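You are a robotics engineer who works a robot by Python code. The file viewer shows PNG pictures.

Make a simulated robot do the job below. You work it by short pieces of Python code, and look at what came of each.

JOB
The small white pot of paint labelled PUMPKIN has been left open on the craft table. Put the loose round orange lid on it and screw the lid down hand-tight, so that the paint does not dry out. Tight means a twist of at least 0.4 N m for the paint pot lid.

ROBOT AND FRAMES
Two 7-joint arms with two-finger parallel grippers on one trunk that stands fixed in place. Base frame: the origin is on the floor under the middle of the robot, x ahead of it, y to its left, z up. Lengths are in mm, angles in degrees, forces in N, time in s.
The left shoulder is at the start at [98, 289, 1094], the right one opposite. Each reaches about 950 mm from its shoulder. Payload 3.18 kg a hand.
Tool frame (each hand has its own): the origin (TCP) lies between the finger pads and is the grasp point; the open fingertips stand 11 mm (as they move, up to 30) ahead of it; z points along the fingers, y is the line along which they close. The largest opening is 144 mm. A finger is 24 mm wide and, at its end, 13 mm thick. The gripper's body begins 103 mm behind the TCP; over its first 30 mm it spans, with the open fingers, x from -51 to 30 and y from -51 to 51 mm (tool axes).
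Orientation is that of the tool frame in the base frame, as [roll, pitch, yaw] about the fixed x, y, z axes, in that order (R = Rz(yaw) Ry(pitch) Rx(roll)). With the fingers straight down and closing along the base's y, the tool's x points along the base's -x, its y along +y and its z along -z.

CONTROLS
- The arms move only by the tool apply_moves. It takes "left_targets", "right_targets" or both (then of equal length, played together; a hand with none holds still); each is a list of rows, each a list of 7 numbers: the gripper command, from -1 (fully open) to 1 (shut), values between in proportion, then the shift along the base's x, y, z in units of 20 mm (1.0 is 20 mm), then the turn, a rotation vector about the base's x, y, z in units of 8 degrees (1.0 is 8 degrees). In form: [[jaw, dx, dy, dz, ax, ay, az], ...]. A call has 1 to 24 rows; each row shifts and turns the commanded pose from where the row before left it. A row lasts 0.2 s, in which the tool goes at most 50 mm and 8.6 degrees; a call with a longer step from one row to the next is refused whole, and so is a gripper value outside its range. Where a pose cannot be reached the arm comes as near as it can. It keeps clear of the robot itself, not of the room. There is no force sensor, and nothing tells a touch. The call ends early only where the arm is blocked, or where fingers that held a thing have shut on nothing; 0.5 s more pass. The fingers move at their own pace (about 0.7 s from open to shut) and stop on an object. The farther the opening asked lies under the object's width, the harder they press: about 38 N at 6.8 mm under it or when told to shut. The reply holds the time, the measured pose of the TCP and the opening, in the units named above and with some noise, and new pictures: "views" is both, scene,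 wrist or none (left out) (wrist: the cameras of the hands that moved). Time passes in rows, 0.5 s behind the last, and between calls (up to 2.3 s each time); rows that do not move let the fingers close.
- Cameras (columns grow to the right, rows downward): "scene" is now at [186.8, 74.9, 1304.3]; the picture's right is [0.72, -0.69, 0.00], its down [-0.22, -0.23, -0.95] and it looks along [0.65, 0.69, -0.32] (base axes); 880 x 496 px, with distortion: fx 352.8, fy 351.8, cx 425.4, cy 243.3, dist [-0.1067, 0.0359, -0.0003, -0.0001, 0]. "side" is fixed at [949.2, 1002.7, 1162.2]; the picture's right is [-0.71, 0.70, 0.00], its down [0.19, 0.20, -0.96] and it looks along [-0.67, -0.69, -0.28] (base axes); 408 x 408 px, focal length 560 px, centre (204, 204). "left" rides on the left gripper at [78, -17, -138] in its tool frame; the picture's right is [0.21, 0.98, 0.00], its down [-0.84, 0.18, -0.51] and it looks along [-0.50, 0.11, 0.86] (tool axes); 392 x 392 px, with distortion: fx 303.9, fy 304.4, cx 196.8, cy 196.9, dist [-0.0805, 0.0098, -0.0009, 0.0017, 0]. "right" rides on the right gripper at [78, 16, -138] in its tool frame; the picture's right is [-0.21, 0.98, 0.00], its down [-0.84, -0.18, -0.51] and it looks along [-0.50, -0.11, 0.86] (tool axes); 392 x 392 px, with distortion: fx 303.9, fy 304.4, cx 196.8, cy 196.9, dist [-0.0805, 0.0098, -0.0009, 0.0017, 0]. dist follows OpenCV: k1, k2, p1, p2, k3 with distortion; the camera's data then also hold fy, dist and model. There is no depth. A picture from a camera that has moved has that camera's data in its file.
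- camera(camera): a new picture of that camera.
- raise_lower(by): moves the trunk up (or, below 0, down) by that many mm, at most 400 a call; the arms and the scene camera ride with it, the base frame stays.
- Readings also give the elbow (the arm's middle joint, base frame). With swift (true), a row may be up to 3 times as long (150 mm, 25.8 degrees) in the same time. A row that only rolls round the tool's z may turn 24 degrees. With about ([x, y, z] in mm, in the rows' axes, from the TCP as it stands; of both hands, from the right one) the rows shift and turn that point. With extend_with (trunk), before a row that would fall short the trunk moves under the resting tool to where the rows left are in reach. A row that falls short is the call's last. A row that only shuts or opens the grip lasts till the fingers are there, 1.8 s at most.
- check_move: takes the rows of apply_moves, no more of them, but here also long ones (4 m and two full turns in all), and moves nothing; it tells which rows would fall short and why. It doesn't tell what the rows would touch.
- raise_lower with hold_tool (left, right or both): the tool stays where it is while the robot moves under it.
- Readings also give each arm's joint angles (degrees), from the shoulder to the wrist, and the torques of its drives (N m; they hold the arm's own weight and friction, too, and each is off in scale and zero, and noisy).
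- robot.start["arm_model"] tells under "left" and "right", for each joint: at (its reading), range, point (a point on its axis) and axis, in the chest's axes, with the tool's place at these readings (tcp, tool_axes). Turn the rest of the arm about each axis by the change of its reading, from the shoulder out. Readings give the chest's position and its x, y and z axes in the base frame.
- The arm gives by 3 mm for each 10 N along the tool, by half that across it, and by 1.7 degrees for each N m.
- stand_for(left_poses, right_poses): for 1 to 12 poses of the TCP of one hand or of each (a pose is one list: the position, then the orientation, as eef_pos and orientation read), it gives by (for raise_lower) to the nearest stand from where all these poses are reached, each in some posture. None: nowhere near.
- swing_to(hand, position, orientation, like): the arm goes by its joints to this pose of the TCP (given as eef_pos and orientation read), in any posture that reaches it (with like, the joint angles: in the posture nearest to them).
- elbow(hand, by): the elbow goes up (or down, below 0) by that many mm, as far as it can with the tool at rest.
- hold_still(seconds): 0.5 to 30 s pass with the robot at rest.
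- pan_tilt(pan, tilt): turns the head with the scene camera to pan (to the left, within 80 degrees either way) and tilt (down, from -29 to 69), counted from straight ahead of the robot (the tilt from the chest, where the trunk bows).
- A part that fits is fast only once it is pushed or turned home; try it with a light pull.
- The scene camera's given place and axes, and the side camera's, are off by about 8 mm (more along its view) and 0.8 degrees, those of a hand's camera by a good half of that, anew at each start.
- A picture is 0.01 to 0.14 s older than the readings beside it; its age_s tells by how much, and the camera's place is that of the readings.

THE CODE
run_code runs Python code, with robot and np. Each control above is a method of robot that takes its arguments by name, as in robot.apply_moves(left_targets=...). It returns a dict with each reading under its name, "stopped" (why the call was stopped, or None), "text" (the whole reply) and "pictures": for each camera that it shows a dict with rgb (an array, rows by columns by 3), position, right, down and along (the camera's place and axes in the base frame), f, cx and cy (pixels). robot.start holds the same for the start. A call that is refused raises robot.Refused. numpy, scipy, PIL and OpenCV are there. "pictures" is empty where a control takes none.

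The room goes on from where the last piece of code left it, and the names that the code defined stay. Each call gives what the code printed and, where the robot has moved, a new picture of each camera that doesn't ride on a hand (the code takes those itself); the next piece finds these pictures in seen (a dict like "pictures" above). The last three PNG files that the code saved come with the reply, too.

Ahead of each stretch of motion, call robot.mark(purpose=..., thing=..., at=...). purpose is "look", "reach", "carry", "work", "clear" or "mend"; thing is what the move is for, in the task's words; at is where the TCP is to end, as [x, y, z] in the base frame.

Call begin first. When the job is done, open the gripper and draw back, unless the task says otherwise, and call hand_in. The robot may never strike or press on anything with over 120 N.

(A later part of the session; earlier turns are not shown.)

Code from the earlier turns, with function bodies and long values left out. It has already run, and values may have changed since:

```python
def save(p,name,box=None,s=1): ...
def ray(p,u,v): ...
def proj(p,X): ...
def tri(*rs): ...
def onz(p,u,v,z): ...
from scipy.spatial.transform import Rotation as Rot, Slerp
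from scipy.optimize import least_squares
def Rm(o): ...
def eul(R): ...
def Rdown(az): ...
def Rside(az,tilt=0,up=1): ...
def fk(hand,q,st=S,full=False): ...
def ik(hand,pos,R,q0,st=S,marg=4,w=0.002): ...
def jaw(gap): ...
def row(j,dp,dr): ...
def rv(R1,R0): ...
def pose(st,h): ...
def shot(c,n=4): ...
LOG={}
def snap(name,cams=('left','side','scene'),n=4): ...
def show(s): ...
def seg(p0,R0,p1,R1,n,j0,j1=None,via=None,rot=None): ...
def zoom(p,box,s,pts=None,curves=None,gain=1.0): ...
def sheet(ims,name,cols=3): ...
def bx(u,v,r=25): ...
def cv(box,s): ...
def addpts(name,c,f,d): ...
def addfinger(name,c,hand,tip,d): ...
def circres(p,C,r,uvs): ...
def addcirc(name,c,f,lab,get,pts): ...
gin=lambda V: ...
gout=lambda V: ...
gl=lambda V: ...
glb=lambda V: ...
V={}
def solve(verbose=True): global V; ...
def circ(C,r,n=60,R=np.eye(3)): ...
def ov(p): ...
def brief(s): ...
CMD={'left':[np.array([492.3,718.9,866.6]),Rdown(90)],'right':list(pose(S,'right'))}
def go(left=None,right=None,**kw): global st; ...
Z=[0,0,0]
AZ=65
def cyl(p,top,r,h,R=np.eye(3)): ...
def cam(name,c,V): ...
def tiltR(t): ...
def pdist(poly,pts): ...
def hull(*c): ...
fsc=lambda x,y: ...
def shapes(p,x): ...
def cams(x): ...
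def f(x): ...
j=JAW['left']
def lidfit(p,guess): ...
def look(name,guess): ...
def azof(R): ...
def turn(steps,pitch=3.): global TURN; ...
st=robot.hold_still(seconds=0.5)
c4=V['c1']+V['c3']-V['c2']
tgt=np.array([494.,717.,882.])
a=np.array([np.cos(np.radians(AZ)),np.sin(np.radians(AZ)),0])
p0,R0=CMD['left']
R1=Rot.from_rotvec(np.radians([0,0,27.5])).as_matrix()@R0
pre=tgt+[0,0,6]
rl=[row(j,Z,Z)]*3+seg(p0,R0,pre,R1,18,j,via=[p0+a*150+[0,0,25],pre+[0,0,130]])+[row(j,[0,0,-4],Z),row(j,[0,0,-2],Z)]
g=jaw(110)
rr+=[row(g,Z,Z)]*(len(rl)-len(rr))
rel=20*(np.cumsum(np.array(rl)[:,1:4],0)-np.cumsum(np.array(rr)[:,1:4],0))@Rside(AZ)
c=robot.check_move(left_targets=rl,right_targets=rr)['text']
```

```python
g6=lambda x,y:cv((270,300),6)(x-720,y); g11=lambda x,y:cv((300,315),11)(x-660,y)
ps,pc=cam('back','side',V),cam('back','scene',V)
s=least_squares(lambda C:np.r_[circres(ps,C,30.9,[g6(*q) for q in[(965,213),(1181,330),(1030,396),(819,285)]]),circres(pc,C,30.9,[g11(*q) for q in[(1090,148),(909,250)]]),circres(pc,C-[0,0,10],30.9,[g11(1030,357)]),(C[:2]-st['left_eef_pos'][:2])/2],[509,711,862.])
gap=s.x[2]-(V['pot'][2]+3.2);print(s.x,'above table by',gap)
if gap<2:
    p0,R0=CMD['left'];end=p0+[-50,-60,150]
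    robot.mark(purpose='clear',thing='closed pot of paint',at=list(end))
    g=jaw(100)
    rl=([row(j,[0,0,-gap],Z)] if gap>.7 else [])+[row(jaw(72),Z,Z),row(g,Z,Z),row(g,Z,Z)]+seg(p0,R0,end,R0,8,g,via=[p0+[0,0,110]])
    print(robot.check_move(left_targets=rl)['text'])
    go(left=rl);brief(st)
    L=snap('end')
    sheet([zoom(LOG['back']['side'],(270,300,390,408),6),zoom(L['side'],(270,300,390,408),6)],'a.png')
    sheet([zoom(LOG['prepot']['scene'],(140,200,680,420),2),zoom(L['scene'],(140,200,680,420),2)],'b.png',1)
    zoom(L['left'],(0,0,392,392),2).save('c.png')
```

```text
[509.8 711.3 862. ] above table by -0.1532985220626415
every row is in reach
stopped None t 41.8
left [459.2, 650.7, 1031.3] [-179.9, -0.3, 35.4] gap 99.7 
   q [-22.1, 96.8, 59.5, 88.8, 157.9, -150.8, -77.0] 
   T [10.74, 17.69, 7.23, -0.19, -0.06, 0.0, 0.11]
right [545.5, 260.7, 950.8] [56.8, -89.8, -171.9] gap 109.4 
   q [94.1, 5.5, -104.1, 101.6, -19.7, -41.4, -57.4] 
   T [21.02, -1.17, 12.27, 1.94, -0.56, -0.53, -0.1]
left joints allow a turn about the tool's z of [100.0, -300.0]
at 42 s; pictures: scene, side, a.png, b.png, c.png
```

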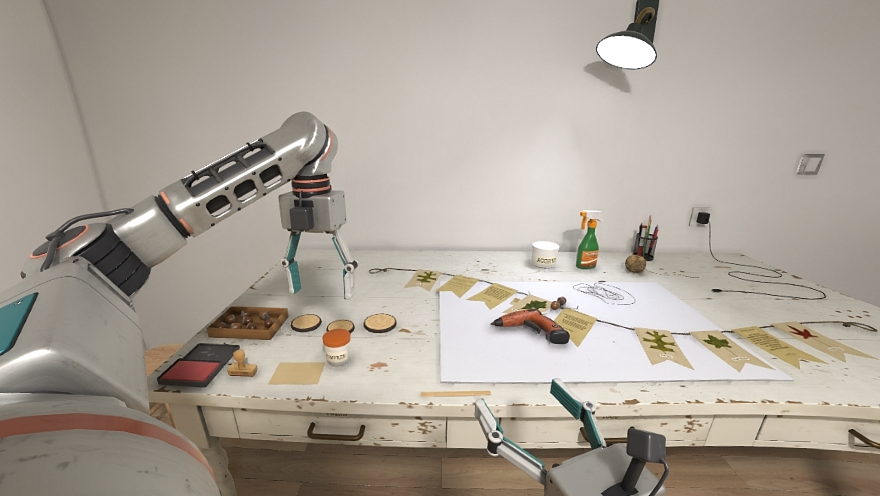

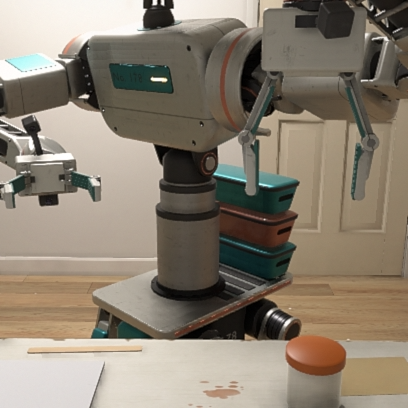

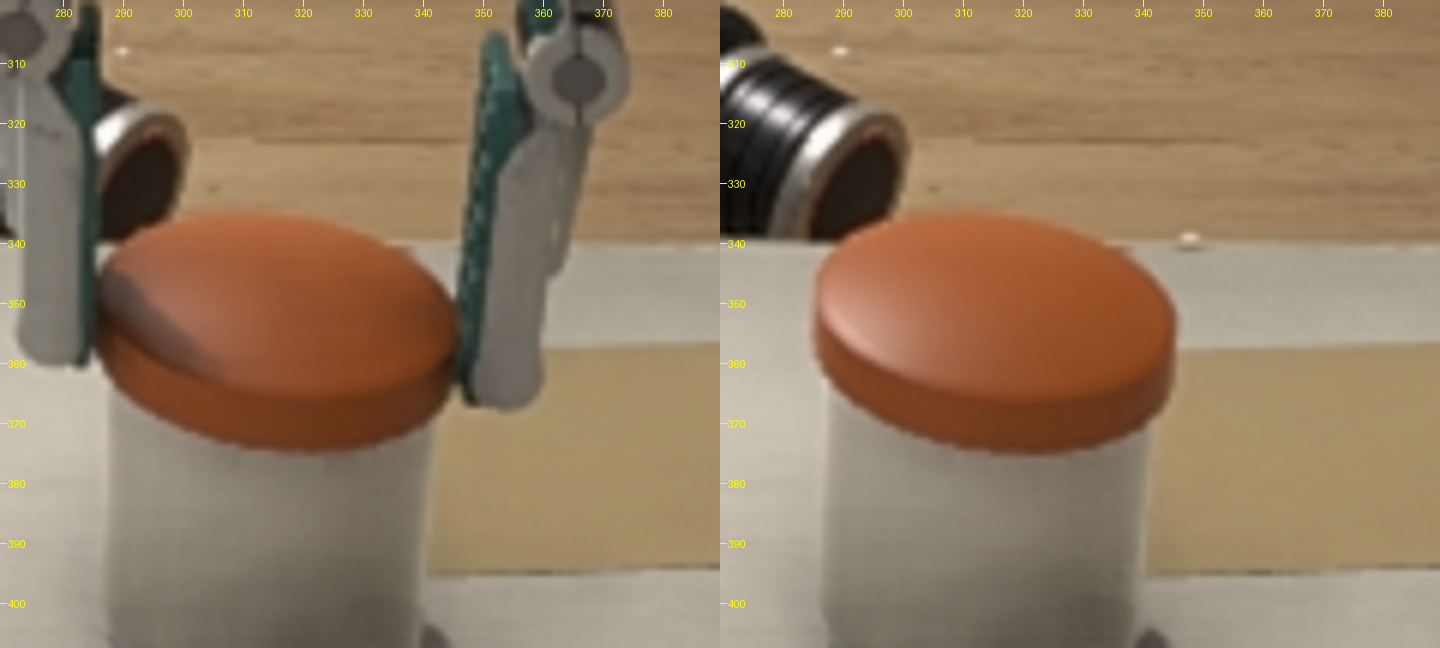

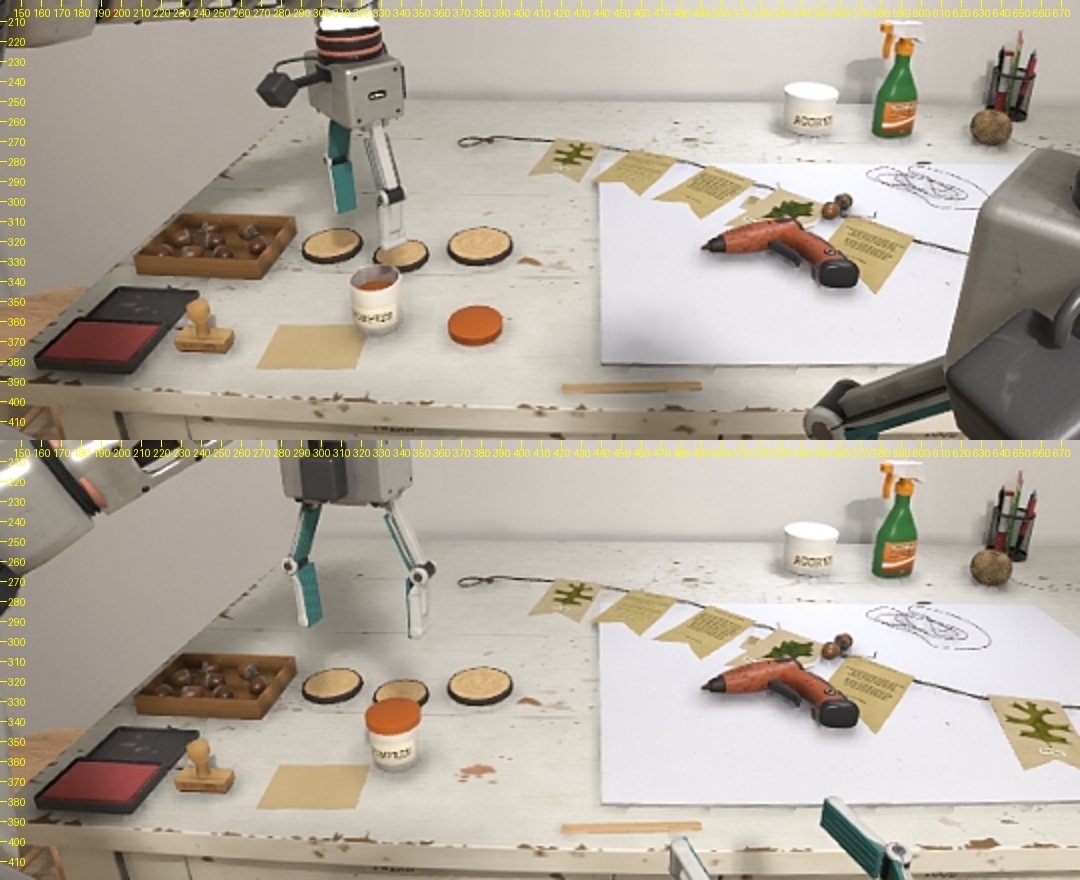

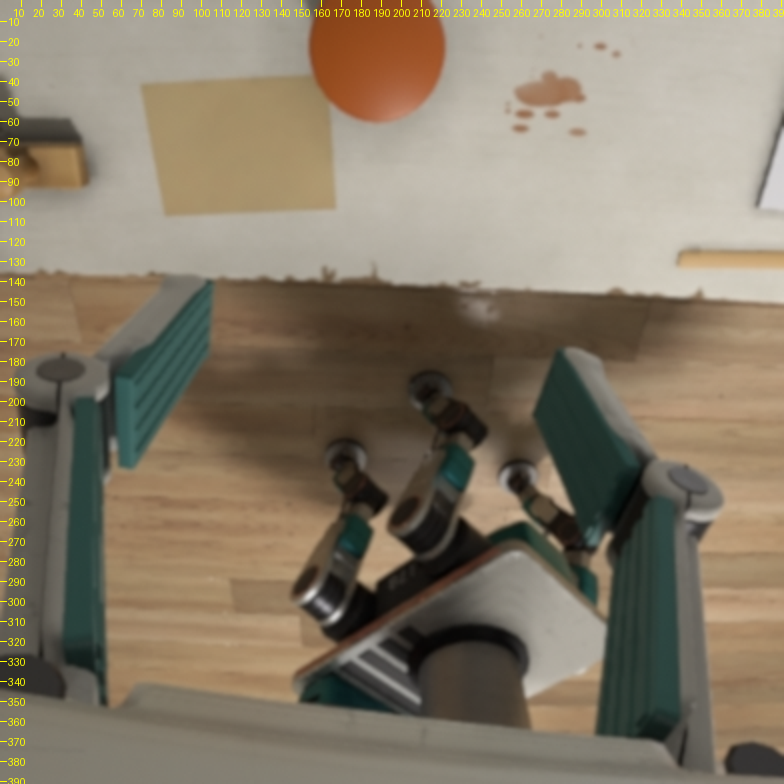

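Request:
hand_in()

```text
Handed in.
```

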